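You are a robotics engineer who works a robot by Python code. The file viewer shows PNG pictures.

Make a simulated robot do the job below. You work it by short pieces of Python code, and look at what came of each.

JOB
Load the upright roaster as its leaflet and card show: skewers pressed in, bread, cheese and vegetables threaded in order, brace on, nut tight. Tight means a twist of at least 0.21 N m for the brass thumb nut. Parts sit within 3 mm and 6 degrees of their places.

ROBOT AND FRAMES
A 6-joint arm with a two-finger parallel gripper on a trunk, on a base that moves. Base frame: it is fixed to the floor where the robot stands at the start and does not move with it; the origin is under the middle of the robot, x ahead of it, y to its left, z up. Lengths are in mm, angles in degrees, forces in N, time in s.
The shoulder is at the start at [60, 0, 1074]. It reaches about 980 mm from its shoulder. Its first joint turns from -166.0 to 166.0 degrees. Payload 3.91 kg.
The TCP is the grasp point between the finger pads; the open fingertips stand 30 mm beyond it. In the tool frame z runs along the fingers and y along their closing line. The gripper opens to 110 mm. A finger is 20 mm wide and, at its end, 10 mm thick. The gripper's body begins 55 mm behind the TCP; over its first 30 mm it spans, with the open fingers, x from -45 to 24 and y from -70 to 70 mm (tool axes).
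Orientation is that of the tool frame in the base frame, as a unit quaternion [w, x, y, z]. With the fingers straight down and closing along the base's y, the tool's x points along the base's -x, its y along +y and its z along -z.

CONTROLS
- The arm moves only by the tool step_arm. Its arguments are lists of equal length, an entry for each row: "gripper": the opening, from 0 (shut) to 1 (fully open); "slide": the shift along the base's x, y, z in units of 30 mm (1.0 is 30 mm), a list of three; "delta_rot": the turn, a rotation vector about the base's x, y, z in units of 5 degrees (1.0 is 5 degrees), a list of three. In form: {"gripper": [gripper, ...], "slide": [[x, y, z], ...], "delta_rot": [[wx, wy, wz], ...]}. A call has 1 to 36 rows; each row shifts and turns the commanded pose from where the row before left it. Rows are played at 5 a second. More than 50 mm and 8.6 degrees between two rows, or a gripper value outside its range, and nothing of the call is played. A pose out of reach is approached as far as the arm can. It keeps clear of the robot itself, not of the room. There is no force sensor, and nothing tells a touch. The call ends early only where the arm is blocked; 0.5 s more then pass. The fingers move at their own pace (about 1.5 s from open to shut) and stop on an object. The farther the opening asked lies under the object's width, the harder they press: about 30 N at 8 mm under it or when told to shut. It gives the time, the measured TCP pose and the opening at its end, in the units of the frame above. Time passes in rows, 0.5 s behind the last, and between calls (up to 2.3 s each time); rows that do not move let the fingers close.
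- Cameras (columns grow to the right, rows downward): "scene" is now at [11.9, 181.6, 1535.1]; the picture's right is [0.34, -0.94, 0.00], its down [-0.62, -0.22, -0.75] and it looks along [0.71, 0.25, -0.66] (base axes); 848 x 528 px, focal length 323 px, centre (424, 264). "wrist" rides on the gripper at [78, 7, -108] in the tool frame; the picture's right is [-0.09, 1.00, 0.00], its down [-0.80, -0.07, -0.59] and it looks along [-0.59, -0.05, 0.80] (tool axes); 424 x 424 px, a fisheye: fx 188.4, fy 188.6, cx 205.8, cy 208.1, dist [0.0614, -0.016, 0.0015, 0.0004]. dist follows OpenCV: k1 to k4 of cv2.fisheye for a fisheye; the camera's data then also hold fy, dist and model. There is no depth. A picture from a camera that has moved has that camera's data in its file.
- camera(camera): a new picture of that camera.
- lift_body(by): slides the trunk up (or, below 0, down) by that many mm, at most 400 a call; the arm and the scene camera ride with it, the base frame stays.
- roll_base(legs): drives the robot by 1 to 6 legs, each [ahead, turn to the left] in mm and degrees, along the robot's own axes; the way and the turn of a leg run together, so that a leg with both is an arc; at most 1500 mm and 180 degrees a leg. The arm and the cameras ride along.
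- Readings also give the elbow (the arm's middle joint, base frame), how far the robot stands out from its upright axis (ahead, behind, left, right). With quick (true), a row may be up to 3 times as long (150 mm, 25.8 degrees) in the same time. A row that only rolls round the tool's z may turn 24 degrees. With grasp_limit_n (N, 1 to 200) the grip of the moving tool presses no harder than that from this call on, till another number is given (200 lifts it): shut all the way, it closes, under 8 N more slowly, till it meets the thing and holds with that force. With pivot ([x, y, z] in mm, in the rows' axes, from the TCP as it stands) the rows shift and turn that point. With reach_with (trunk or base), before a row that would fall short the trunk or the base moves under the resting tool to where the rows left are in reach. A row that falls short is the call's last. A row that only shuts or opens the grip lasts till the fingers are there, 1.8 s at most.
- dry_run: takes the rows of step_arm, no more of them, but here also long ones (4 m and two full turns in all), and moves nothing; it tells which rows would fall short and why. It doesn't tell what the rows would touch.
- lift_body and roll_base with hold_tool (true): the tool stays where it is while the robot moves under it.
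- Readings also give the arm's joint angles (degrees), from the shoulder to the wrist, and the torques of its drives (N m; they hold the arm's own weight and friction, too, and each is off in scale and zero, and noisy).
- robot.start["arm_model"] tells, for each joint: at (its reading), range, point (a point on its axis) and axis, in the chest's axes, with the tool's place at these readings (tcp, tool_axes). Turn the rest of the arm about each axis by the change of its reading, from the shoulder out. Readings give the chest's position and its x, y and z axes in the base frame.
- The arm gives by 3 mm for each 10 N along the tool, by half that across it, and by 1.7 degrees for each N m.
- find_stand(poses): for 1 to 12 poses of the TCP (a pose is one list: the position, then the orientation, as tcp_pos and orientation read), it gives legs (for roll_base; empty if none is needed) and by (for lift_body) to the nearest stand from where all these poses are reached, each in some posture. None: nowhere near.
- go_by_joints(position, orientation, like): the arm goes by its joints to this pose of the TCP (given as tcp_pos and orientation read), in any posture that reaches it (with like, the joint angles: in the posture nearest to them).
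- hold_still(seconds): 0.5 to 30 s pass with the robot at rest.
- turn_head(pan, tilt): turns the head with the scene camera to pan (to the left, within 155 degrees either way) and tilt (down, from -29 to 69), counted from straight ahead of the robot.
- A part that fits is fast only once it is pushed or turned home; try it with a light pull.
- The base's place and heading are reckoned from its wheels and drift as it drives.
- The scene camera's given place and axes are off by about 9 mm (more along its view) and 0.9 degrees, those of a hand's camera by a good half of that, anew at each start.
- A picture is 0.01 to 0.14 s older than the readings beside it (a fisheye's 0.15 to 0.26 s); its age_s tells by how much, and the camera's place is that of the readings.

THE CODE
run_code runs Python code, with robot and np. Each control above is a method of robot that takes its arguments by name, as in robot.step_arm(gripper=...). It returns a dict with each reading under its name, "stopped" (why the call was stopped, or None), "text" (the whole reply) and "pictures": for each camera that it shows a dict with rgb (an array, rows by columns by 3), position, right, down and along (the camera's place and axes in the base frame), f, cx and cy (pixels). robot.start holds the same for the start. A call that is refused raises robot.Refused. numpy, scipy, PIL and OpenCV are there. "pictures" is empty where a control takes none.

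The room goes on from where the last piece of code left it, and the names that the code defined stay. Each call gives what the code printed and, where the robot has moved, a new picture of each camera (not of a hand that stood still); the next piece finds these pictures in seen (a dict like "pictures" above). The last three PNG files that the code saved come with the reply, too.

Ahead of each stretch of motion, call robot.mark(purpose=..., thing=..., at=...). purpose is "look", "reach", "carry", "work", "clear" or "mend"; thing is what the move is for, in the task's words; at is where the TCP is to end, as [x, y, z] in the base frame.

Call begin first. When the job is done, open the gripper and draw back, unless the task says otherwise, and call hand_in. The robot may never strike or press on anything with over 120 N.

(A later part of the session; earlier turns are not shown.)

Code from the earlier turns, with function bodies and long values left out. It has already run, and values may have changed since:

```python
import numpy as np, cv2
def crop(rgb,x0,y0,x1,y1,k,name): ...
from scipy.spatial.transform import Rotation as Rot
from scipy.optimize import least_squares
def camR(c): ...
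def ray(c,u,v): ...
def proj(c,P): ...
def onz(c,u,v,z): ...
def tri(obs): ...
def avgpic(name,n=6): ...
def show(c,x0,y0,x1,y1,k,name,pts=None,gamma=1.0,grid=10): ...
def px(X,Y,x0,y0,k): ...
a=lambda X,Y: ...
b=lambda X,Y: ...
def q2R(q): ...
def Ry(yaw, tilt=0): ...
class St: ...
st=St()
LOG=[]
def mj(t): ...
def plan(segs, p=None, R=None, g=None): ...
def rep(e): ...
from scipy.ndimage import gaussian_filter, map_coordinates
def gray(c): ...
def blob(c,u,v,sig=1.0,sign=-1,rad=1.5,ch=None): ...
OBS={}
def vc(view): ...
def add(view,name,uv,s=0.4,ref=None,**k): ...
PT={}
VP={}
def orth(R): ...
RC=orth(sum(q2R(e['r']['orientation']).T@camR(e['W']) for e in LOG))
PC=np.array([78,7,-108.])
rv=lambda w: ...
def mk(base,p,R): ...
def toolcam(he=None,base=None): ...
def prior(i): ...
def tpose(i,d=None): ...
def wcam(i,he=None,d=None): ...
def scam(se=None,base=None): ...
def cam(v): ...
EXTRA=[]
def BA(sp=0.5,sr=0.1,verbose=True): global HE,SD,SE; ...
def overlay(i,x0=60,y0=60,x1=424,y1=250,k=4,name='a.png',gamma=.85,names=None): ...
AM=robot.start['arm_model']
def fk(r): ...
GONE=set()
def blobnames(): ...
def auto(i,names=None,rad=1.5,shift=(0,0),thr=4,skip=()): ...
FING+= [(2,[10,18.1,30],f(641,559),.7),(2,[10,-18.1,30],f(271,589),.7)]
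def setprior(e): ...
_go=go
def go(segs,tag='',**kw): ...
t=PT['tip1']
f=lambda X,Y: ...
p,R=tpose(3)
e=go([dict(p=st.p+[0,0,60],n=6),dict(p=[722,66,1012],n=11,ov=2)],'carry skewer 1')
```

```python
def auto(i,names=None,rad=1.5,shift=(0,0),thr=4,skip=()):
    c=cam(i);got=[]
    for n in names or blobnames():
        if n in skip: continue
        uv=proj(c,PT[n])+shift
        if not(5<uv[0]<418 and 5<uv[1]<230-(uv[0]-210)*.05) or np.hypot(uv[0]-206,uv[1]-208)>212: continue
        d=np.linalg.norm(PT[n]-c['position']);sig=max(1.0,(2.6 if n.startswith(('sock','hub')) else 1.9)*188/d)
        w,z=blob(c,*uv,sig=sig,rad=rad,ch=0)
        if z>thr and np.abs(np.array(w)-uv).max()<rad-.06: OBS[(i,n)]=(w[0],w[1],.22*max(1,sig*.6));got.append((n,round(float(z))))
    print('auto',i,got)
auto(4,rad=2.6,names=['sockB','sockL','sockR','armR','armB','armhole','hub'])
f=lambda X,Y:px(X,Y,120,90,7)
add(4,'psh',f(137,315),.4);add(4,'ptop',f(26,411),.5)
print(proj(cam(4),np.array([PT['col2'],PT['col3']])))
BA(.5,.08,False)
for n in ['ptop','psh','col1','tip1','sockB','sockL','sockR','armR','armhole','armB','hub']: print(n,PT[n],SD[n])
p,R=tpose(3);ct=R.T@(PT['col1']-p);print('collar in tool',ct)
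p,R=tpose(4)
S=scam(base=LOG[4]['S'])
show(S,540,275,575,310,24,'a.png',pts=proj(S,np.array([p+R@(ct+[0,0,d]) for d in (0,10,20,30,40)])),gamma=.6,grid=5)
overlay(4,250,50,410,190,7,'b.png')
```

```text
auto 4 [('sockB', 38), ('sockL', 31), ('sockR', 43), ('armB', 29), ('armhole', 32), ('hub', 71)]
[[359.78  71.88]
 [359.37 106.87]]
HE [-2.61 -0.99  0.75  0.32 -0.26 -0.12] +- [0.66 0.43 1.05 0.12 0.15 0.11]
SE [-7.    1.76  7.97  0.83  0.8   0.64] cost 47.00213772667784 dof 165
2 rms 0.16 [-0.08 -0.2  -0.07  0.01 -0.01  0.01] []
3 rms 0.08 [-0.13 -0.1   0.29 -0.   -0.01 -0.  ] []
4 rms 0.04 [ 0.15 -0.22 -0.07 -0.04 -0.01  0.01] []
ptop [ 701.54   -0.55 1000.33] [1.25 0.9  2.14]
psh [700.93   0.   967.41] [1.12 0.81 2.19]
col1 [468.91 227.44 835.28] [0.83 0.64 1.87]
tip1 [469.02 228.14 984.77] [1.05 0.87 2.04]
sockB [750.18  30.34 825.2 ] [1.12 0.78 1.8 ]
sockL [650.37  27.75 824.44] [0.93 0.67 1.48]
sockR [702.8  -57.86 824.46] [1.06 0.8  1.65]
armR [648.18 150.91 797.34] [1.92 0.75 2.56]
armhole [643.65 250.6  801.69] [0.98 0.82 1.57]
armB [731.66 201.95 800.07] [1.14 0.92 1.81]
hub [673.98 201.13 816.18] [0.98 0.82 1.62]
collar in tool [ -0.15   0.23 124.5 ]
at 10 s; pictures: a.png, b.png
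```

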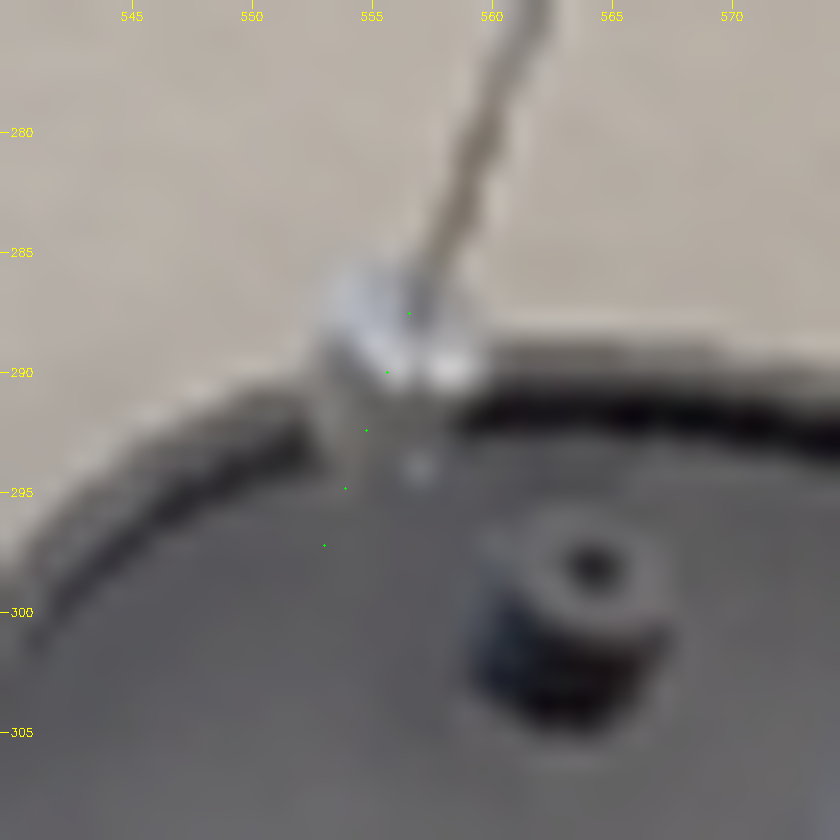

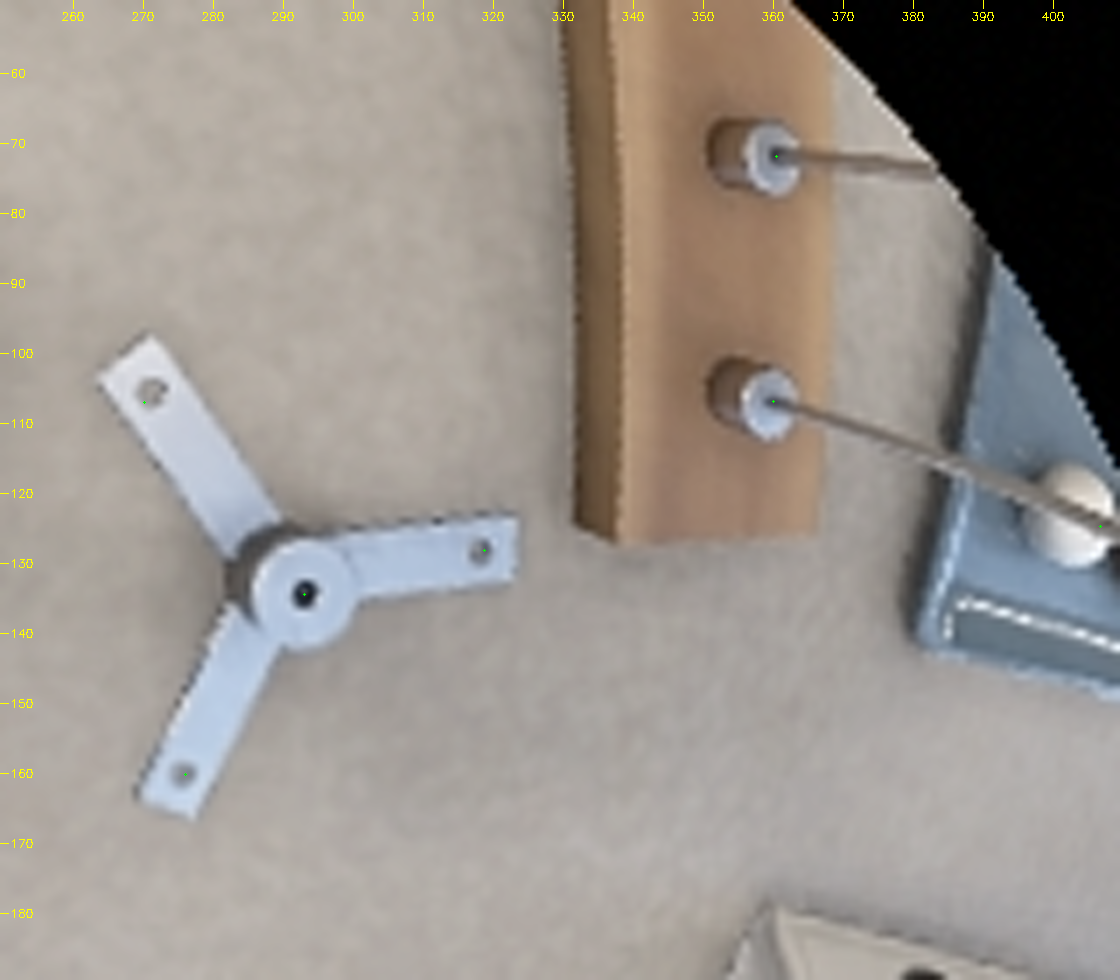

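```python
f=lambda X,Y:px(X,Y,250,50,7)
add(4,'armR',f(151,391),.3);add(4,'col2',f(773,157),.35);add(4,'col3',f(770,404),.35)
def cons(P):
    s=np.array([P['sockB'],P['sockL'],P['sockR']]);m=s.mean(0);r=np.linalg.norm(s-m,axis=1)
    o=[(s[:,2]-m[2])/.15,(r-r.mean())/.05,(P['psh'][:2]-m[:2])/.3,(P['ptop'][:2]-m[:2])/.3]
    s=np.array([P['armB'],P['armR'],P['armhole']]);m=s.mean(0);r2=np.linalg.norm(s-m,axis=1)
    o+=[(s[:,2]-m[2])/.3,(r2-r.mean())/.2,(P['hub'][:2]-m[:2])/.2]
    for g in (['col1','col2','col3'],['z0','z1','z2'],['m0','m1','m2'],['c0','c1','c2'],['b0','b1','b2'],['t1','t2']):
        z=np.array([P[n][2] for n in g]);o.append((z-z.mean())/.3)
    return np.concatenate(o)
EXTRA[:]=[cons]
BA(.5,.08,False)
for n in ['ptop','psh','col1','col2','col3','tip2','tip3','sockB','sockL','sockR','armR','armhole','armB','hub']: print(n,PT[n],SD[n])
def intool(i,uv,zt):
    o,d=ray(toolcam(),*uv);return o+d*(zt-o[2])/d[2]
p,R=tpose(3);ct=R.T@(PT['col1']-p)
c4=intool(4,px(613.5,397,120,90,7),ct[2]);print(ct,c4)
err=tpose(4)[0]-LOG[4]['cp'];print(err)
tg=PT['sockB']-st.R@(c4*[1,1,0])-err; tg[2]=990
e=go([dict(p=tg,n=6)],'over back socket')
overlay(5,130,60,290,200,7,'b.png',gamma=.7)
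```

```text
HE [-2.76 -0.78  0.72  0.38 -0.21 -0.09] +- [0.59 0.36 1.04 0.09 0.1  0.11]
SE [-7.34  1.78  9.13  0.8   0.84  0.65] cost 60.016041863222526 dof 206
2 rms 0.18 [-0.09 -0.14 -0.09  0.02  0.01  0.01] []
3 rms 0.09 [-0.21 -0.16  0.27 -0.02 -0.   -0.  ] []
4 rms 0.12 [ 0.11 -0.28  0.02 -0.04 -0.02 -0.01] []
ptop [ 701.08   -0.28 1001.12] [0.89 0.61 1.41]
psh [701.03  -0.22 967.09] [0.89 0.61 1.51]
col1 [469.2  227.48 833.75] [0.72 0.56 1.45]
col2 [521.9  256.99 833.64] [0.79 0.67 1.43]
col3 [574.22 286.2  833.68] [0.88 0.81 1.44]
tip2 [520.5  256.83 984.93] [1.47 1.15 2.12]
tip3 [573.32 286.05 985.76] [2.2  2.31 2.65]
sockB [750.43  29.96 824.6 ] [0.93 0.64 1.45]
sockL [650.2   27.42 824.58] [0.8  0.55 1.44]
sockR [702.52 -58.12 824.6 ] [0.92 0.66 1.45]
armR [645.52 150.62 800.18] [0.85 0.58 1.42]
armhole [644.11 250.8  800.34] [0.85 0.67 1.42]
armB [731.65 201.7  800.11] [0.94 0.72 1.44]
hub [673.83 201.02 815.92] [0.85 0.63 1.48]
[ -0.57   0.23 126.01] [ -0.53  -0.23 126.01]
[-1.1  -0.98 -1.25]
#5 over back socket t 11.9 cmd [750.95  30.95 990.  ] tcp-cmd [-1.25 -0.65 -0.7 ] cam-cmd [-0.42  0.05 -0.94] rot [ 0.02 -0.11  0.15] camrot [-0.06  0.01  0.22] grip 3.5
    J [-2.5, 50.7, 0.0, 61.4, 0.0, 67.8, -19.6] tq [0.48, -27.6, -0.1, -8.24, -0.12, -0.02, -0.11] chest [1.0, 0.6, 1074.2]
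    fk-cmd [ 0.12 -0.23 -0.64] est-cmd [-0.22 -0.26 -0.68]
at 12 s; pictures: scene, wrist, b.png
```

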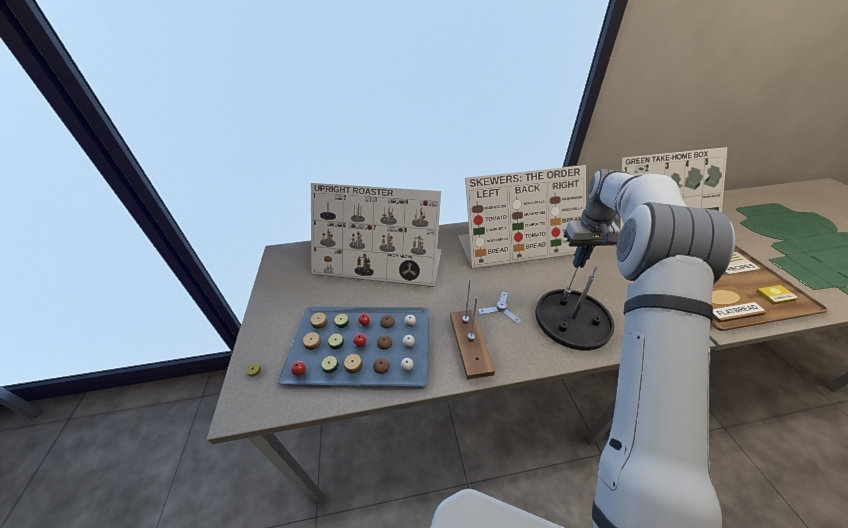

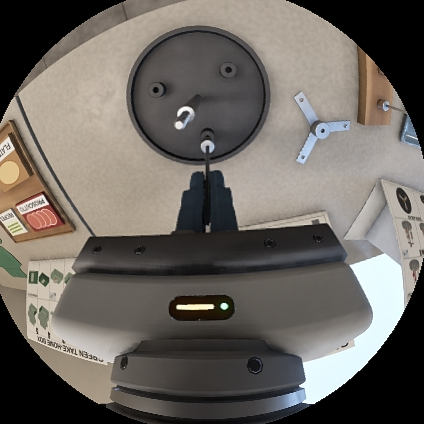

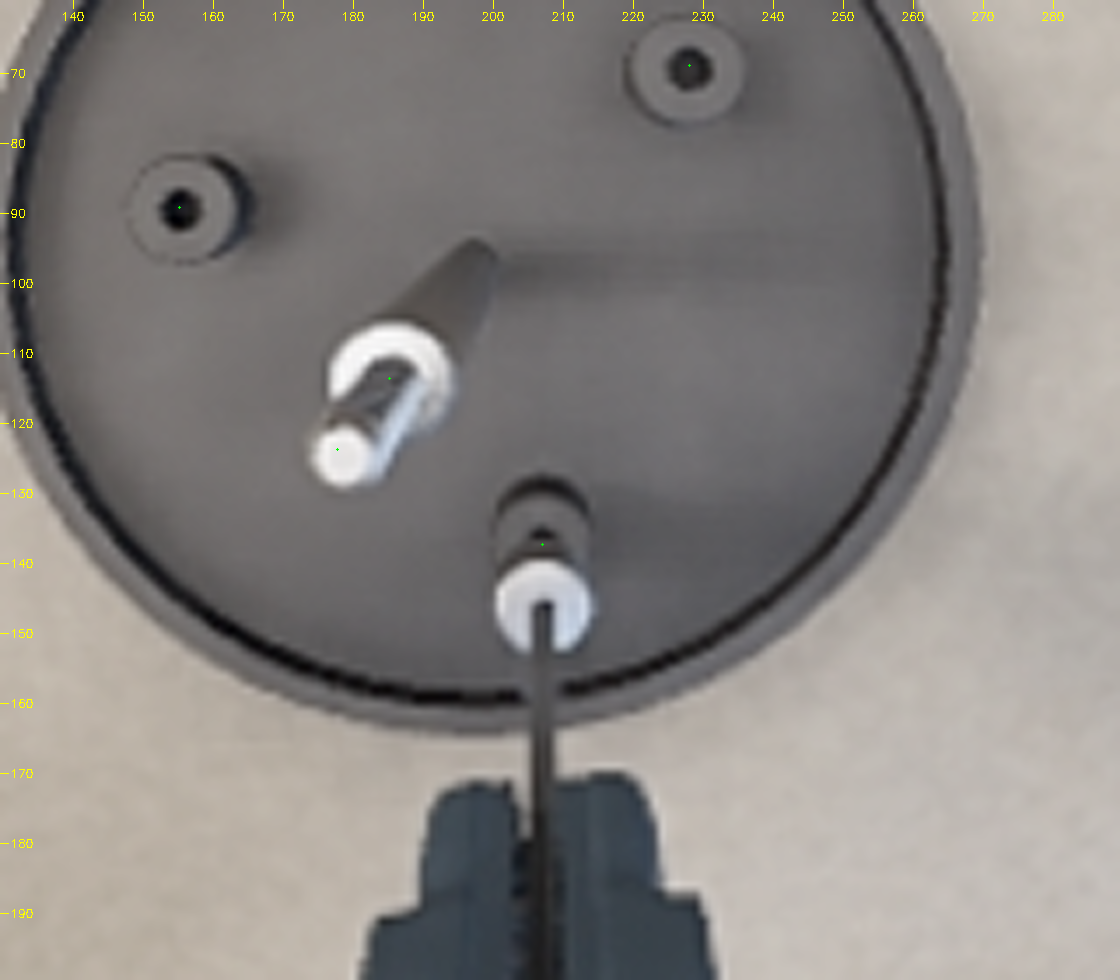

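```python
auto(5,rad=2,names=['sockL','sockR','armR','armB','armhole','hub'])
f=lambda X,Y:px(X,Y,130,60,7)
add(5,'psh',f(391,379),.4);add(5,'ptop',f(343,456),.4)
BA(.5,.08,False)
for n in ['ptop','psh','col1','sockB','sockL','sockR']: print(n,PT[n],SD[n])
def circ(c,C,r,n=np.array([0,0,1.]),angs=None,w=2.0,pol=1,ch=None,fitr=True,R=None,zfree=False):
    # fit a circle (normal n) to the edge near its projection. pol=+1: brighter inside. returns centre, radius, rms
    g=gray(c) if ch is None else ch(c['rgb'].astype(float))
    e1=np.cross(n,[0,1,0]);e1/=np.linalg.norm(e1);e2=np.cross(n,e1)
    if R is not None: e1,e2=R[:,0],R[:,1]
    A=np.radians(np.arange(0,360,6) if angs is None else angs);U=np.outer(np.cos(A),e1)+np.outer(np.sin(A),e2);C=np.array(C,float)
    for it in range(4):
        uv=proj(c,C+r*U);nn=proj(c,C+(r+.1)*U)-uv;sc=np.linalg.norm(nn,axis=1)/.1;nn/=(sc*.1)[:,None]
        s=np.arange(-w,w+.01,.1);Q=uv[:,None]+nn[:,None]*s[None,:,None]
        I=map_coordinates(g,[Q[...,1],Q[...,0]],order=3);D=-np.gradient(I,axis=1);D=D*pol if pol else np.abs(D)
        k=D.argmax(1);wt=D.max(1).clip(0);wt=np.minimum(wt/np.median(wt),1)*((k>0)&(k<len(s)-1));d=s[k]/sc
        M=np.c_[np.cos(A),np.sin(A),np.ones(len(A))*fitr];ww=wt.copy()
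        for j in range(5):
            x=np.linalg.lstsq(M*ww[:,None],d*ww,rcond=None)[0];res=(d-M@x)*sc;ww=wt/np.sqrt(1+(res/.35)**2)
        C=C+x[0]*e1+x[1]*e2;r+=x[2];w=max(1.2,w*.7)
    return C,r,float(np.sqrt((res**2*ww).sum()/ww.sum()))
p,R=tpose(3);ct=R.T@(PT['col1']-p)
def collar(i,ct):
    tc=toolcam(base=LOG[i]['W'])
    return circ(tc,ct,8,angs=np.r_[np.arange(-150,151,6)],R=np.eye(3))
for i in(3,4,5): print(i,collar(i,ct))
p,R=tpose(5);c5=collar(5,ct)[0]
print('sock in tool',R.T@(PT['sockB']-p),'peg world',p+R@(c5+[0,0,32]),'sock',PT['sockB'])
print(circ(cam(5),PT['sockL'],4,pol=-1),circ(cam(5),PT['sockR'],4,pol=-1),circ(cam(5),PT['psh'],6,angs=np.arange(-100,100,6),R=R),circ(cam(5),PT['ptop'],3))
S=scam(base=LOG[5]['S'])
show(S,548,278,583,313,24,'a.png',pts=proj(S,np.array([p+R@(ct+[0,0,d]) for d in (0,10,20,30,40)])),gamma=.6,grid=5)
```

```text
auto 5 [('sockL', 29), ('sockR', 41), ('armR', 29), ('armB', 42), ('armhole', 30), ('hub', 63)]
HE [-2.77 -0.84  0.78  0.38 -0.21 -0.14] +- [0.58 0.33 1.03 0.08 0.08 0.09]
SE [-7.72  1.53  9.57  0.8   0.84  0.7 ] cost 81.73479307361679 dof 222
3 rms 0.09 [-0.23 -0.1   0.3  -0.03 -0.01 -0.01] []
4 rms 0.16 [ 0.28 -0.21 -0.09 -0.04 -0.05 -0.07] []
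5 rms 0.22 [-0.29 -0.16 -0.05  0.01  0.07  0.09] []
ptop [ 701.25   -0.04 1001.16] [0.73 0.47 1.35]
psh [701.08  -0.12 967.03] [0.73 0.48 1.45]
col1 [469.33 227.61 833.33] [0.69 0.54 1.37]
sockB [750.56  30.23 824.74] [0.76 0.51 1.32]
sockL [650.31  27.57 824.72] [0.68 0.46 1.31]
sockR [702.78 -57.94 824.74] [0.76 0.53 1.32]
3 (array([ -0.79,  -0.44, 126.46]), np.float64(8.568380357270737), 0.12075693175739141)
4 (array([ -0.63,  -0.44, 126.46]), np.float64(8.687611177764797), 0.12427675650483992)
5 (array([ -0.58,  -0.42, 126.46]), np.float64(8.662251225559158), 0.1320902887655176)
sock in tool [  0.04  -0.33 164.52] peg world [751.17  30.38 830.8 ] sock [750.56  30.23 824.74]
(array([650.47,  27.34, 824.72]), np.float64(4.238030310129442), 0.08111647264483704) (array([702.86, -57.71, 824.74]), np.float64(4.156869017146704), 0.10715108468773667) (array([701.54,  -0.03, 967.03]), np.float64(5.913075989659464), 0.17579077751715663) (array([ 701.28,    0.  , 1001.16]), np.float64(2.0420047400440184), 0.1499452401319652)
at 12 s; pictures: a.png
```

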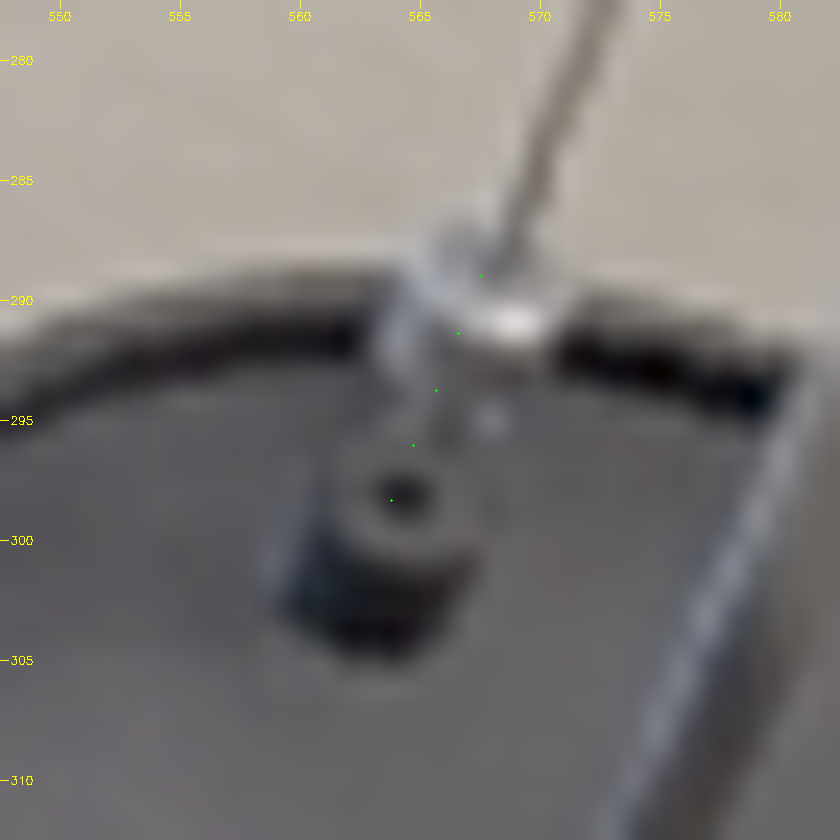

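```python
def heldcheck(i,ct,sock):
    auto(i,rad=2,names=[n for n in['sockB','sockL','sockR','armR','armB','armhole','hub'] if n!=sock and n not in GONE])
    pose1(i);p,R=tpose(i);c=collar(i,ct);print('tcp',p,'collar tool',c,'collar world',p+R@c[0],'sock',PT[sock])
def pose1(i,sp=.5,sr=.08):
    L=[(PT[n],o) for (v,n),o in OBS.items() if v==i and n in PT]
    if not L: return
    P=np.array([l[0] for l in L]);O=np.array([l[1] for l in L])
    s=least_squares(lambda d:np.r_[((proj(wcam(i,None,d),P)-O[:,:2])/O[:,2:]).ravel(),d[:3]/sp,d[3:]/sr],np.zeros(6),loss='soft_l1',f_scale=2)
    VP[i]=s.x;r=proj(wcam(i),P)-O[:,:2];print('pose',i,s.x,'rms %.2f'%np.sqrt((r**2).mean()),len(L))
robot.mark(purpose='work',thing='press the skewer into the back socket',at=[750,30,962])
e=go([dict(p=st.p+[-.5,-.1,-17],n=7)],'peg into back socket')
heldcheck(6,ct,'sockB')
overlay(6,130,60,290,240,6,'b.png',gamma=.7)
```

```text
#6 peg into back socket t 13.5 cmd [750.45  30.85 973.  ] tcp-cmd [-0.95 -1.35 -1.2 ] cam-cmd [-0.53  0.36  0.05] rot [0.   0.   0.15] camrot [ 0.03 -0.03  0.17] grip 3.7
    J [-2.5, 51.5, 0.0, 62.6, 0.0, 65.9, -19.7] tq [0.24, -27.92, -0.02, -8.18, -0.13, 0.0, -0.09] chest [1.0, 0.7, 1074.2]
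    fk-cmd [-0.49 -0.08 -0.71] est-cmd [-0.6  -0.25 -0.67]
auto 6 [('sockL', 30), ('sockR', 40), ('armR', 22), ('armB', 42), ('armhole', 36), ('hub', 55)]
pose 6 [ 0.04 -0.69  0.1  -0.02 -0.02 -0.06] rms 0.46 6
tcp [749.9   29.91 972.44] collar tool (array([ -0.56,  -0.4 , 126.46]), np.float64(8.656585416962265), 0.13040115097262367) collar world [750.63  29.72 845.97] sock [750.56  30.23 824.74]
at 14 s; pictures: scene, wrist, b.png
```

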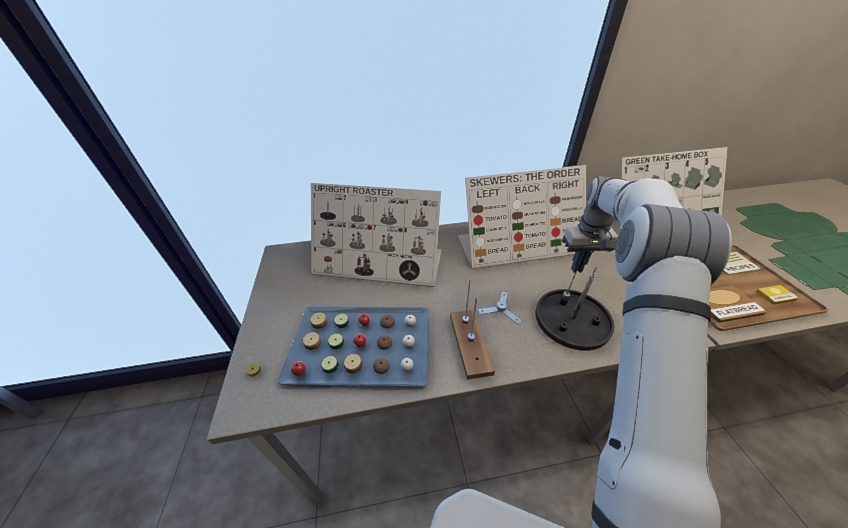

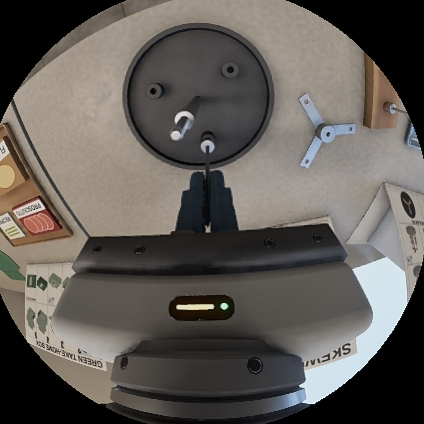

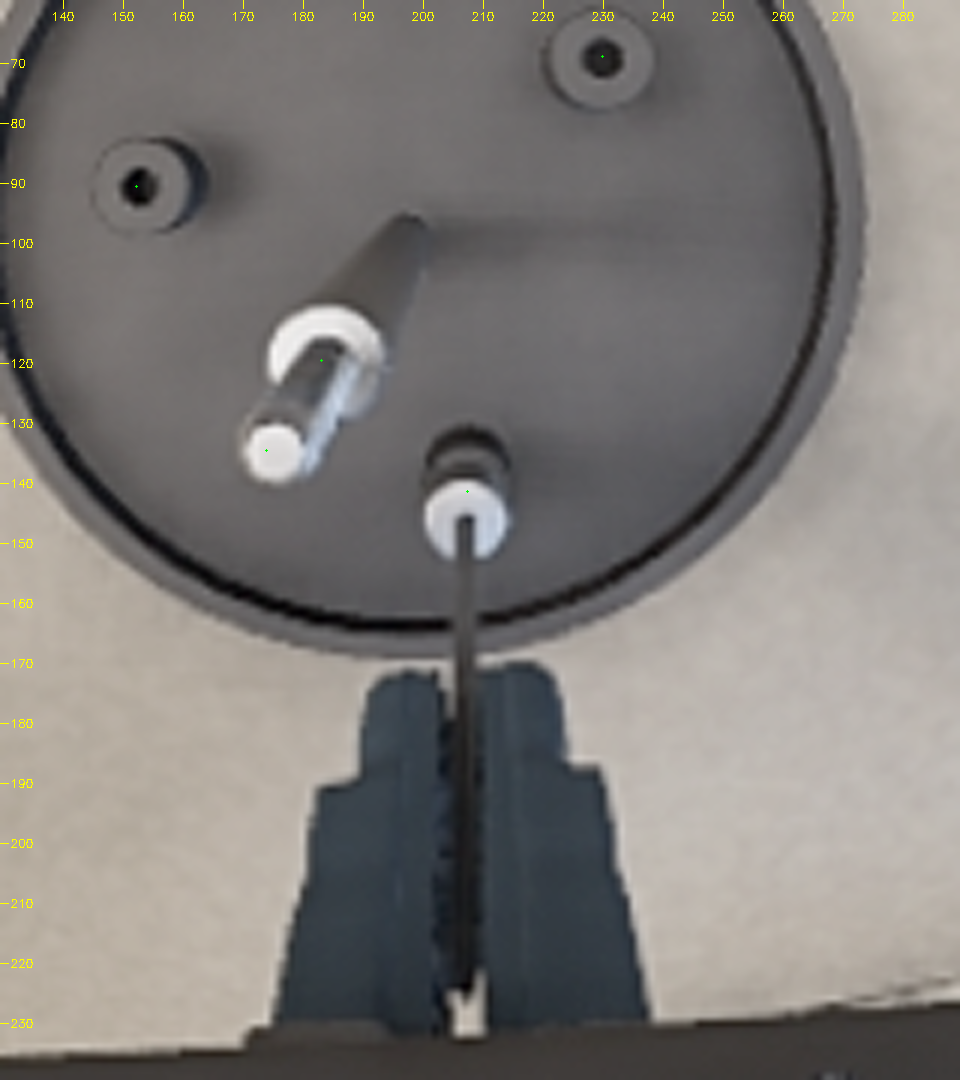

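```python
e=go([dict(p=st.p+[0,0,-13],n=7)],'press back skewer')
heldcheck(7,ct,'sockB')
overlay(7,130,60,290,240,6,'b.png',gamma=.7)
```

```text
#7 press back skewer t 15.0 cmd [750.45  30.85 960.  ] tcp-cmd [-0.65  0.55  5.8 ] cam-cmd [0.79 0.99 5.83] rot [-0.13  0.09  0.01] camrot [-0.01  0.05  0.25] grip 3.7
    J [-2.6, 52.3, 0.0, 62.2, -0.1, 65.6, -19.5] tq [0.21, -18.37, -0.01, -4.25, -0.07, -0.12, -0.07] chest [-0.1, -0.5, 1074.1]
    fk-cmd [ 0.22 -0.32  5.  ] est-cmd [0.16 0.06 5.31]
auto 7 [('sockL', 32), ('sockR', 43), ('armR', 28), ('armB', 40), ('armhole', 38), ('hub', 70)]
pose 7 [-0.26 -0.14  0.16  0.02 -0.    0.02] rms 0.51 6
tcp [750.35  30.77 965.48] collar tool (array([ -0.36,  -0.36, 126.46]), np.float64(8.700924506855428), 0.14463813477412085) collar world [750.64  30.44 839.01] sock [750.56  30.23 824.74]
at 15 s; pictures: scene, wrist, b.png
```

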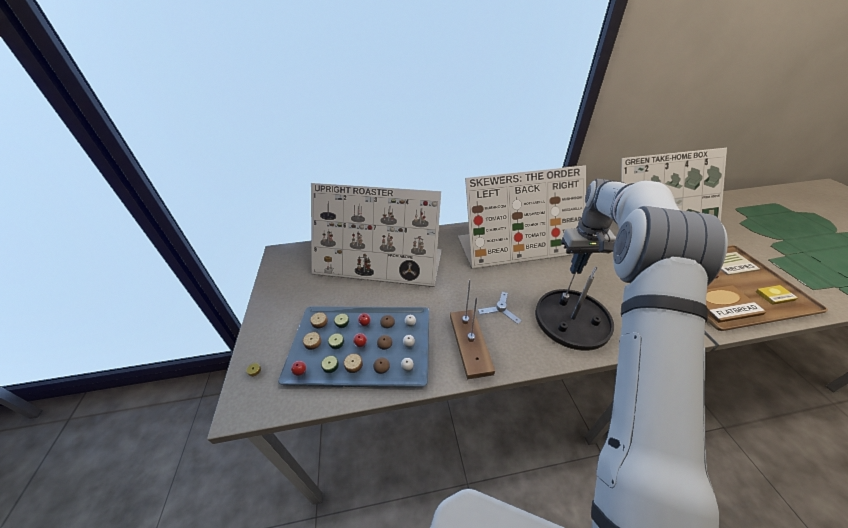

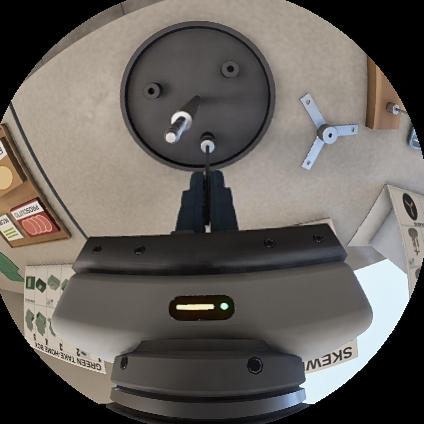

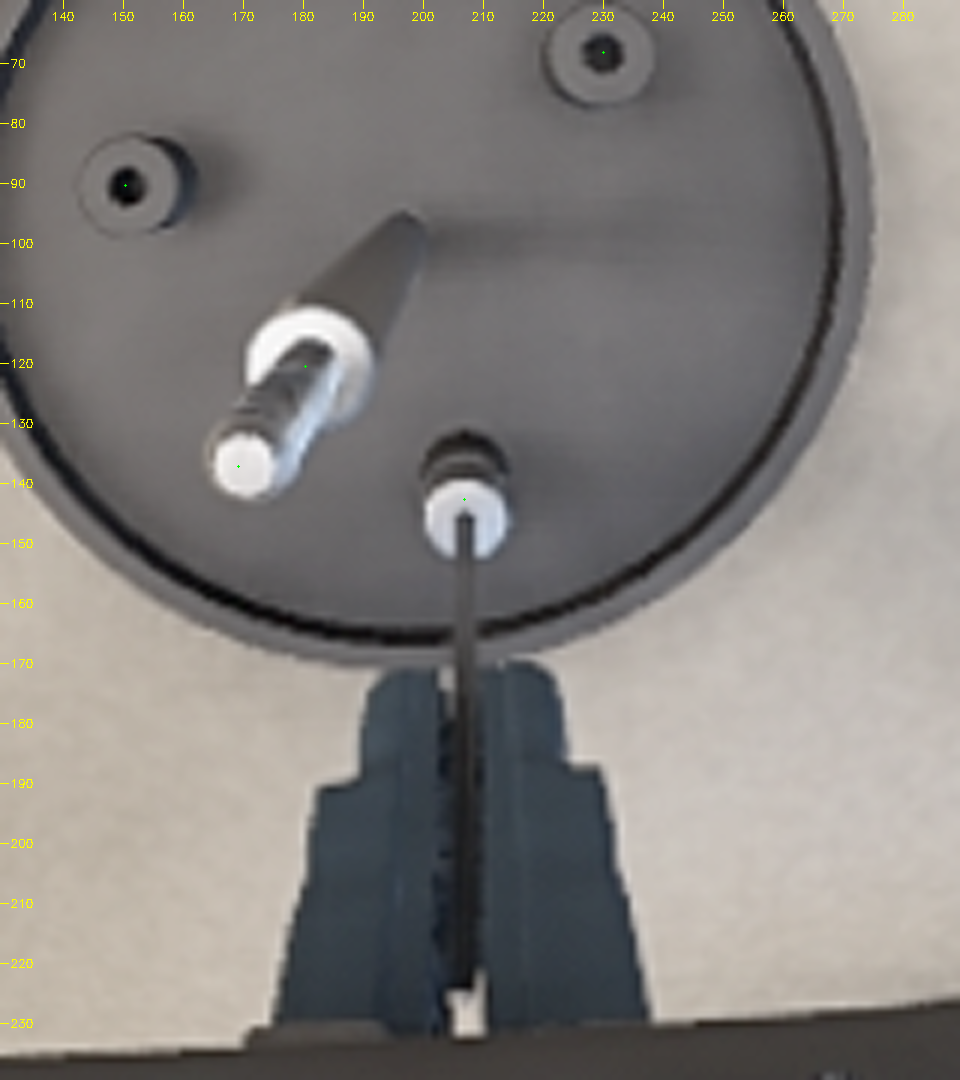

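```python
c=cam(4);A=np.radians(np.arange(0,360,15));U=np.c_[np.cos(A),np.sin(A),0*A]
pts=np.vstack([PT[n]+8.7*U-[0,0,h] for n in('col2','col3') for h in (0,14)])
show(c,342,60,372,118,16,'a.png',pts=proj(c,pts),grid=5)
for h in (10,12,14,16):
    print(h,circ(c,PT['col3']-[0,0,h],8.7,angs=np.arange(-110,0,6),pol=-1,fitr=False)[0]-PT['col3'],circ(c,PT['col2']-[0,0,h],8.7,angs=np.arange(-100,10,6),pol=-1,fitr=False)[0]-PT['col2'])
print(circ(c,PT['col3'],8.7,angs=np.arange(120,400,6)),PT['col3'])
S=scam(base=LOG[7]['S'])
show(S,548,278,583,313,24,'b.png',gamma=.6,grid=5)
for n in PT:
    if (7,n) in OBS: print(n,proj(cam(7),PT[n])-OBS[(7,n)][:2])
```

```text
10 [ -3.13   2.25 -10.  ] [ -2.29   1.07 -10.  ]
12 [ -3.53   4.05 -12.  ] [ -3.26   2.44 -12.  ]
14 [ -1.35   1.23 -14.  ] [ -1.18  -6.8  -14.  ]
16 [ -0.28  -4.3  -16.  ] [  0.78  -3.08 -16.  ]
(array([574.69, 286.48, 833.24]), np.float64(8.586898880479202), 0.1937263427967134) [574.44 286.54 833.24]
sockL [-0.18 -0.11]
sockR [ 0.02 -0.27]
hub [0.13 0.17]
armhole [ 0.07 -0.39]
armR [-0.88  1.25]
armB [ 0.68 -0.03]
at 15 s; pictures: a.png, b.png
```

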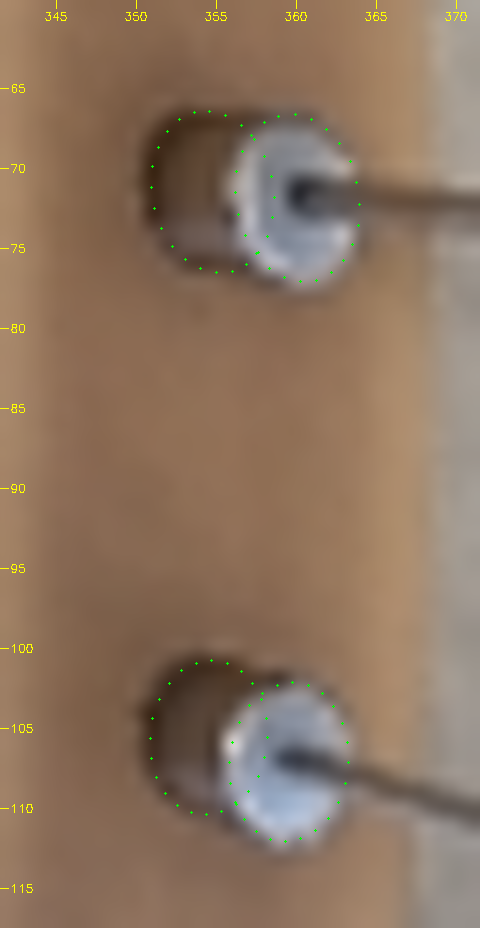

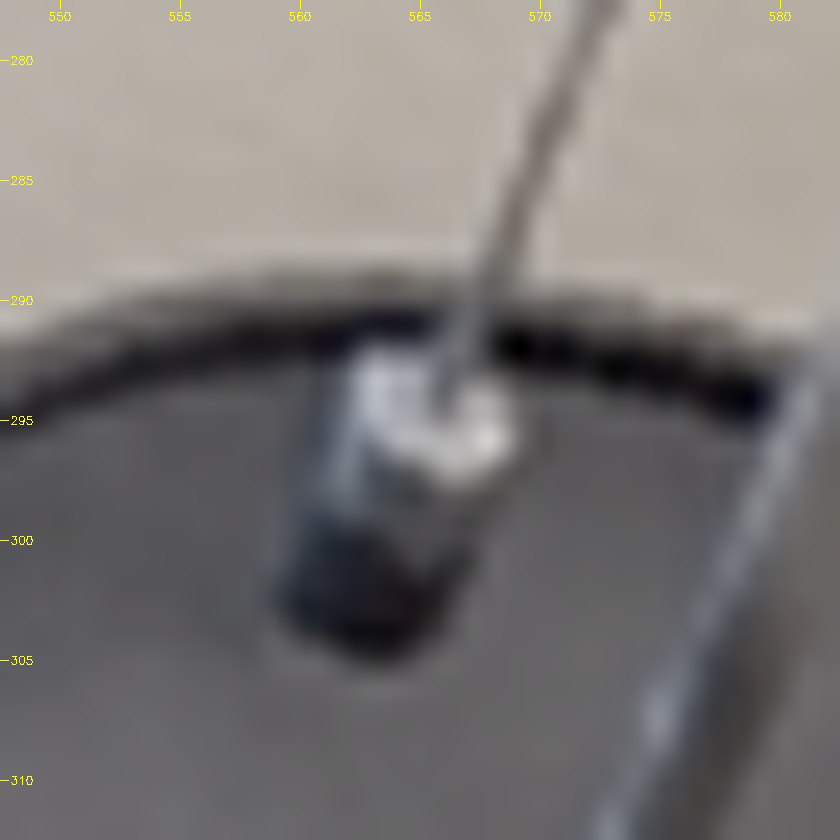

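```python
e=go([dict(p=st.p+[0,0,-5],n=3)],'press back skewer harder')
for k in list(OBS):
    if k[1].startswith('arm') and k[0] in(5,6,7): OBS[k]=OBS[k][:2]+(.8,)
heldcheck(8,ct,'sockB')
overlay(8,130,60,290,240,6,'b.png',gamma=.7)
```

```text
#8 press back skewer harder t 15.8 cmd [750.45  30.85 955.  ] tcp-cmd [-0.55  0.65 10.3 ] cam-cmd [ 0.78  1.26 10.03] rot [ 0.09 -0.45  0.15] camrot [ 0.02 -0.48  0.25] grip 3.8
    J [-2.5, 52.1, 0.0, 62.6, 0.1, 64.9, -19.6] tq [0.79, -13.07, 0.04, -0.57, -0.13, 0.23, -0.14] chest [-0.6, -0.5, 1074.1]
    fk-cmd [ 0.36 -0.85  9.96] est-cmd [ 0.26 -0.14 10.04]
auto 8 [('sockL', 31), ('sockR', 40), ('armR', 24), ('armB', 36), ('armhole', 31), ('hub', 69)]
pose 8 [-0.94 -0.35  0.47  0.02  0.08  0.04] rms 0.38 6
tcp [749.77  30.36 965.5 ] collar tool (array([  0.37,  -0.33, 126.46]), np.float64(8.701301876425582), 0.15371242054492193) collar world [750.34  30.15 839.04] sock [750.56  30.23 824.74]
at 16 s; pictures: scene, wrist, b.png
```

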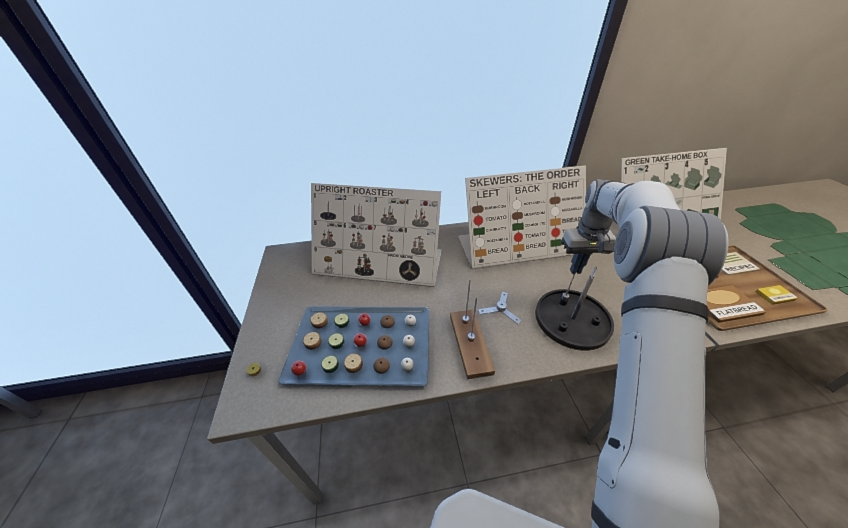

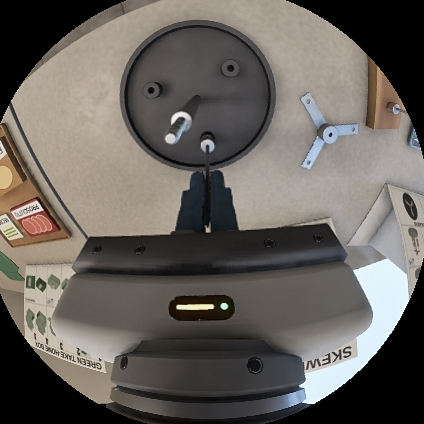

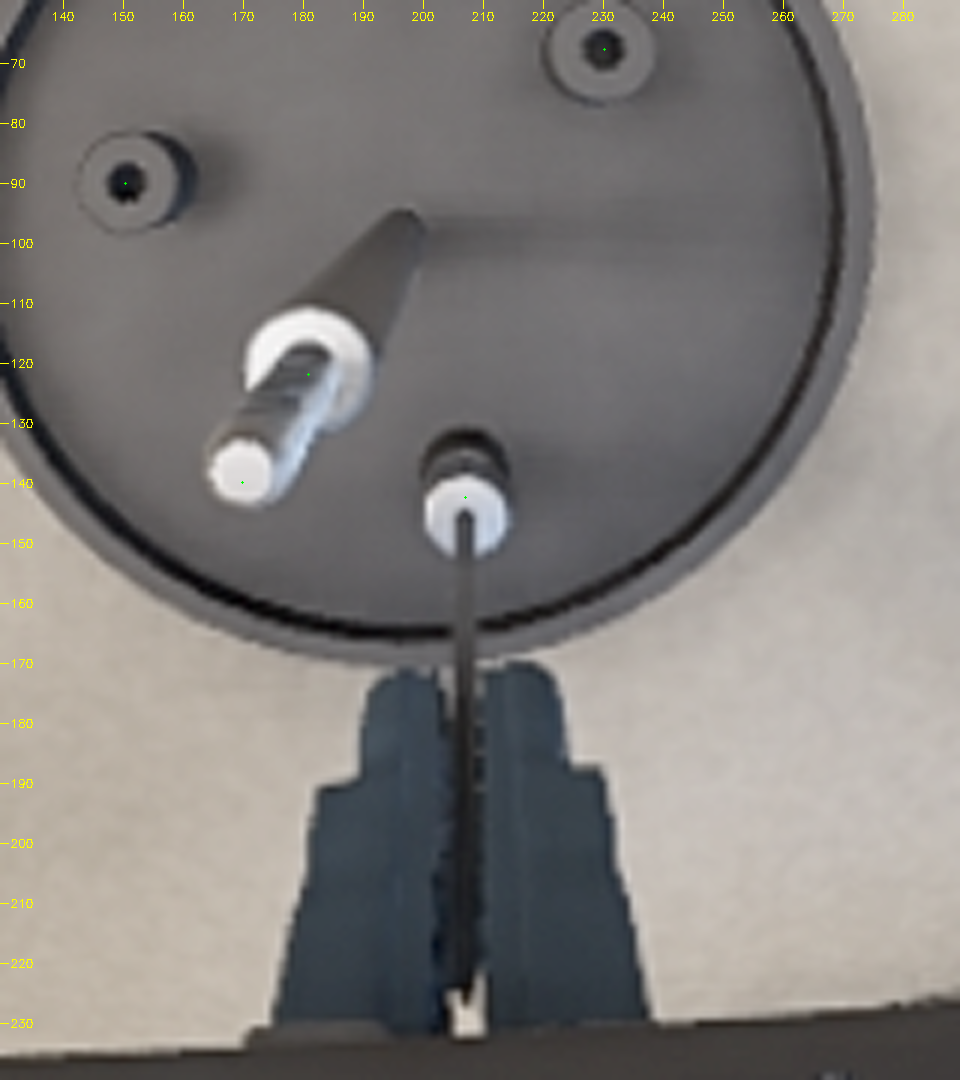

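```python
robot.mark(purpose='clear',thing='back skewer',at=[750,31,1045])
e=go([dict(p=st.p+[0,0,10.5],n=2),dict(g=22,n=1),dict(p=[750.4,30.8,1045],n=5)],'clear back skewer')
robot.mark(purpose='reach',thing='second skewer',at=[521,257,960])
e=go([dict(p=[521.5,257.2,1036],n=11),dict(p=[521.5,257.2,960],n=6,ov=1),dict(n=1),dict(g=0,n=1),dict(n=1)],'grip skewer 2')
overlay(9,130,60,290,240,6,'a.png',gamma=.7)
overlay(10,130,60,290,240,6,'b.png',gamma=.7)
```

```text
#9 clear back skewer t 18.2 cmd [ 750.4   30.8 1045. ] tcp-cmd [-1.7 -0.8  0. ] cam-cmd [-2.44  1.33 -0.23] rot [-0.09 -0.13  0.15] camrot [-0.02  0.1   0.26] grip 21.8
    J [-2.5, 48.0, 0.0, 57.6, -0.1, 74.4, -19.7] tq [0.33, -26.09, -0.09, -8.72, -0.09, 0.12, -0.1] chest [-0.4, -0.3, 1073.8]
    fk-cmd [-2.51 -1.4   0.5 ] est-cmd [-2.29 -0.77  0.28]
#10 grip skewer 2 t 22.6 cmd [521.5 257.2 960. ] tcp-cmd [ 0.5  1.2 -1.3] cam-cmd [-0.2   1.02 -2.41] rot [-0.11 -0.02  0.15] camrot [-0.04  0.07  0.28] grip 3.7
    J [-29.2, 31.1, 0.0, 103.7, 0.0, 45.4, 7.1] tq [0.45, -20.2, -0.03, -6.77, 0.02, -0.01, -0.14] chest [-0.4, -0.3, 1073.8]
    fk-cmd [-1.58 -0.18 -1.88] est-cmd [-0.89  0.29 -1.88]
at 23 s; pictures: scene, wrist, a.png, b.png
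```

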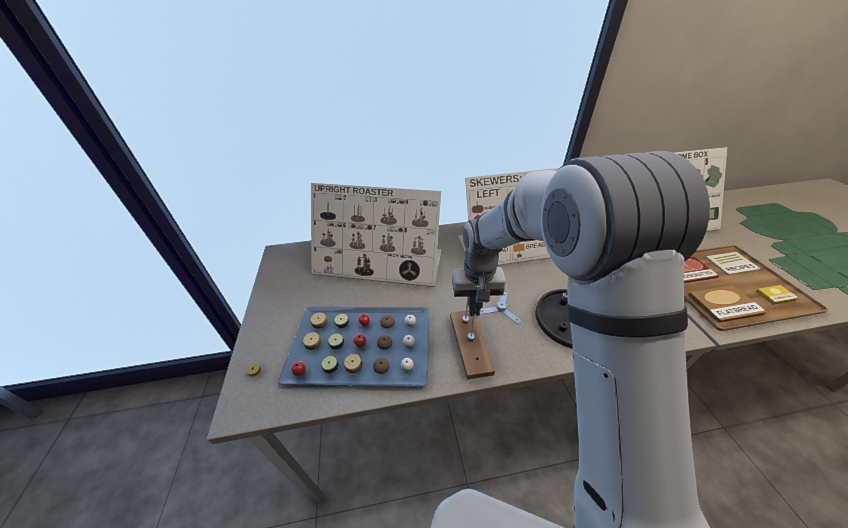

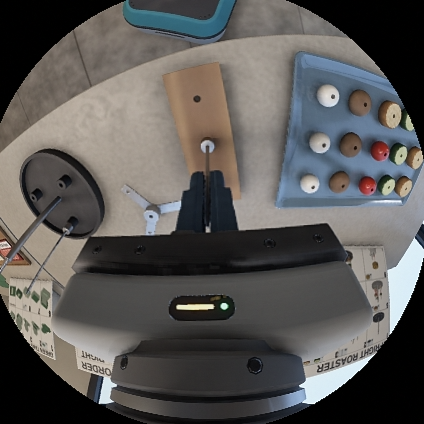

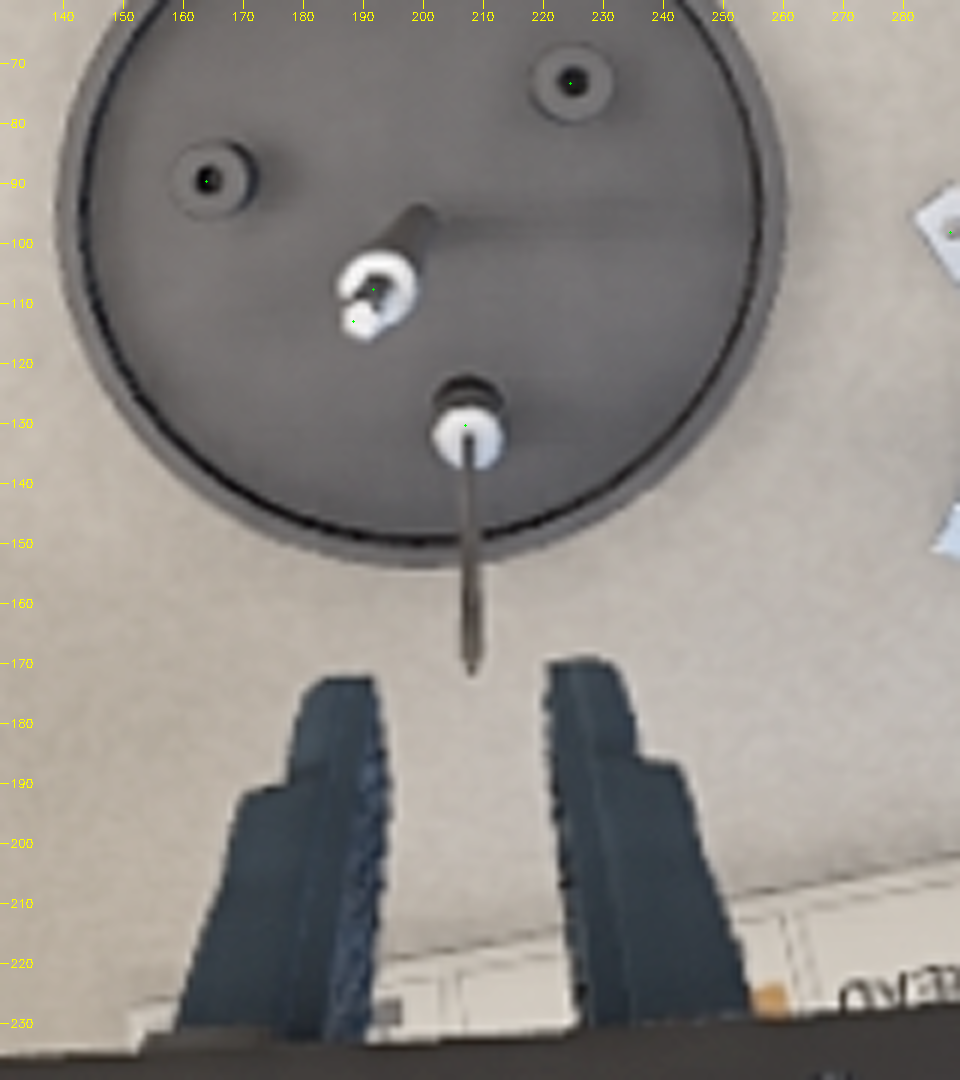

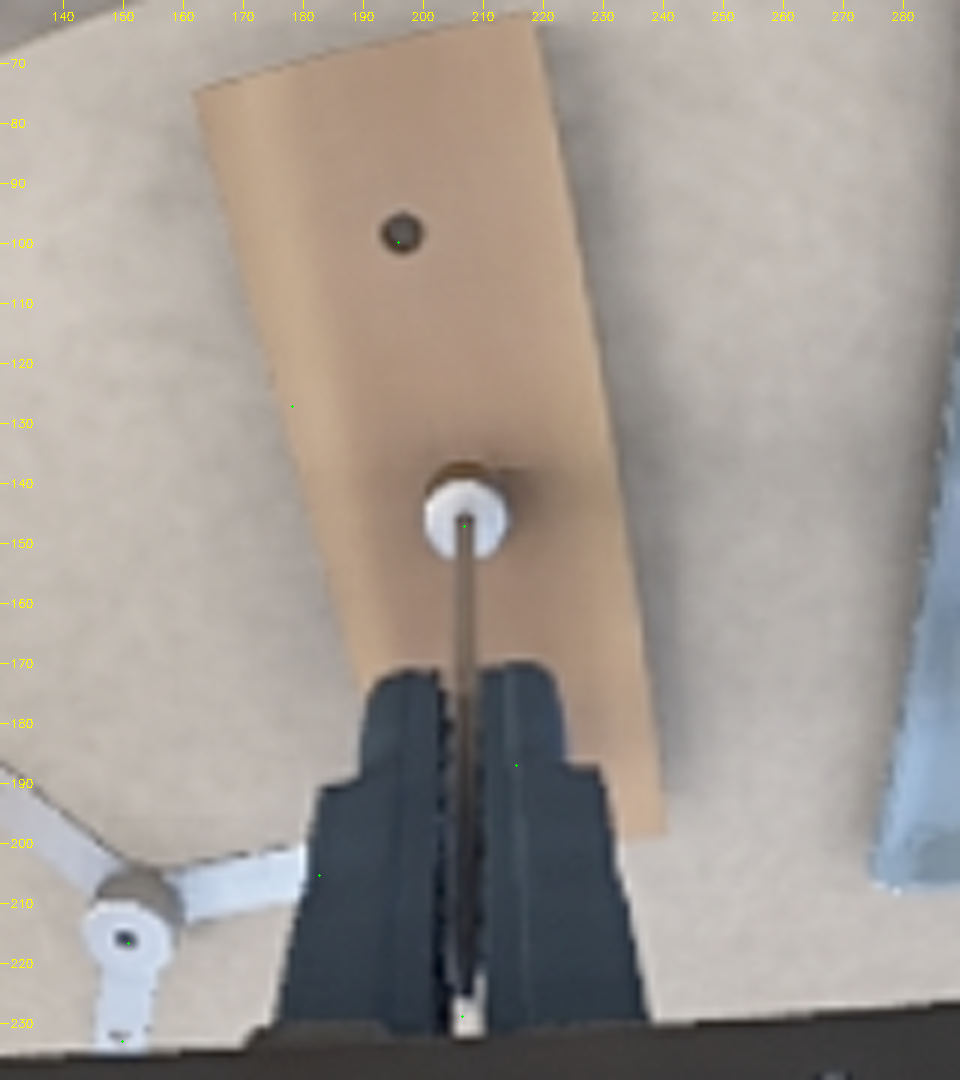

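```python
auto(9,rad=2,names=['sockL','sockR','hub'])
f=lambda X,Y:px(X,Y,130,60,6)
add(9,'psh',f(377,289),.4);add(9,'ptop',f(361,319),.4)
auto(10,rad=2.2,skip=('armB','armhole','sockB','armR'))
def addcirc(i,n,r,s=.25,**k):
    C,r,rms=circ(cam(i),PT[n],r,**k);OBS[(i,n)]=tuple(proj(cam(i),C))+(s,);return C,r,rms
for i in (5,6,7,8): print(addcirc(i,'ptop',2.1,s=.4))
BA(.6,.08,False)
p,R=tpose(10);zc=(R.T@(PT['col2']-p))[2];ct2=collar(10,np.array([0,0,zc]))[0];print(ct2,PT['sockR'],PT['sockL'],PT['sockB'])
robot.mark(purpose='carry',thing='skewer to the right socket',at=[703,-58,965])
tg=PT['sockR']-st.R@(ct2*[1,1,0])+[1,.6,0];tg[2]=PT['sockR'][2]+zc+35
e=go([dict(p=st.p+[0,0,55],n=6),dict(p=[645,-25,1012],n=11,ov=2),dict(p=tg,n=7,ov=4)],'over right socket')
overlay(11,150,60,310,240,6,'b.png',gamma=.7)
```

```text
auto 9 [('sockL', 34), ('sockR', 38), ('hub', 63)]
auto 10 [('sockL', 37), ('sockR', 29), ('hub', 61), ('z0', 71), ('m0', 43), ('b0', 65), ('z1', 72), ('m1', 43), ('t1', 50), ('c1', 58), ('z2', 76), ('m2', 43), ('t2', 48), ('c2', 49), ('b2', 38)]
(array([ 701.28,    0.  , 1001.16]), np.float64(2.0399968594969766), 0.14995331863314273)
(array([ 701.27,    0.59, 1001.16]), np.float64(2.020500331917672), 0.1802990071841957)
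(array([ 701.12,    0.34, 1001.16]), np.float64(2.0178551575251), 0.19220910360277813)
(array([ 700.61,   -0.18, 1001.16]), np.float64(2.020562316101647), 0.19684573276304385)
HE [-2.88 -0.93  0.82  0.38 -0.18 -0.23] +- [0.56 0.31 1.03 0.07 0.07 0.08]
SE [-7.58  1.53  9.52  0.75  0.87  0.78] cost 140.92017739478942 dof 304
8 rms 0.38 [-0.56  0.16  0.49 -0.04  0.13  0.08] [('armR', [0.3, -1.0]), ('armhole', [0.3, -0.6])]
9 rms 0.20 [ 0.52 -0.27 -0.68  0.03 -0.04 -0.03] []
10 rms 0.09 [ 0.41  0.31  0.58 -0.02 -0.03  0.02] []
[ -0.23  -0.44 125.75] [703.22 -57.81 824.26] [650.4   27.78 824.25] [750.86  30.67 824.25]
#11 over right socket t 26.6 cmd [703.84 -56.89 985.01] tcp-cmd [ 0.56  0.09 -0.31] cam-cmd [-0.46  1.14 -0.72] rot [-0.04  0.23  0.15] camrot [-0.02  0.08  0.28] grip 3.4
    J [5.0, 43.9, 0.0, 75.2, -0.1, 61.0, -27.1] tq [0.24, -25.38, -0.05, -8.17, -0.08, 0.03, -0.07] chest [-0.3, -0.5, 1073.8]
    fk-cmd [-0.84 -0.23 -0.88] est-cmd [-0.49  0.07 -0.75]
at 27 s; pictures: scene, wrist, b.png
```

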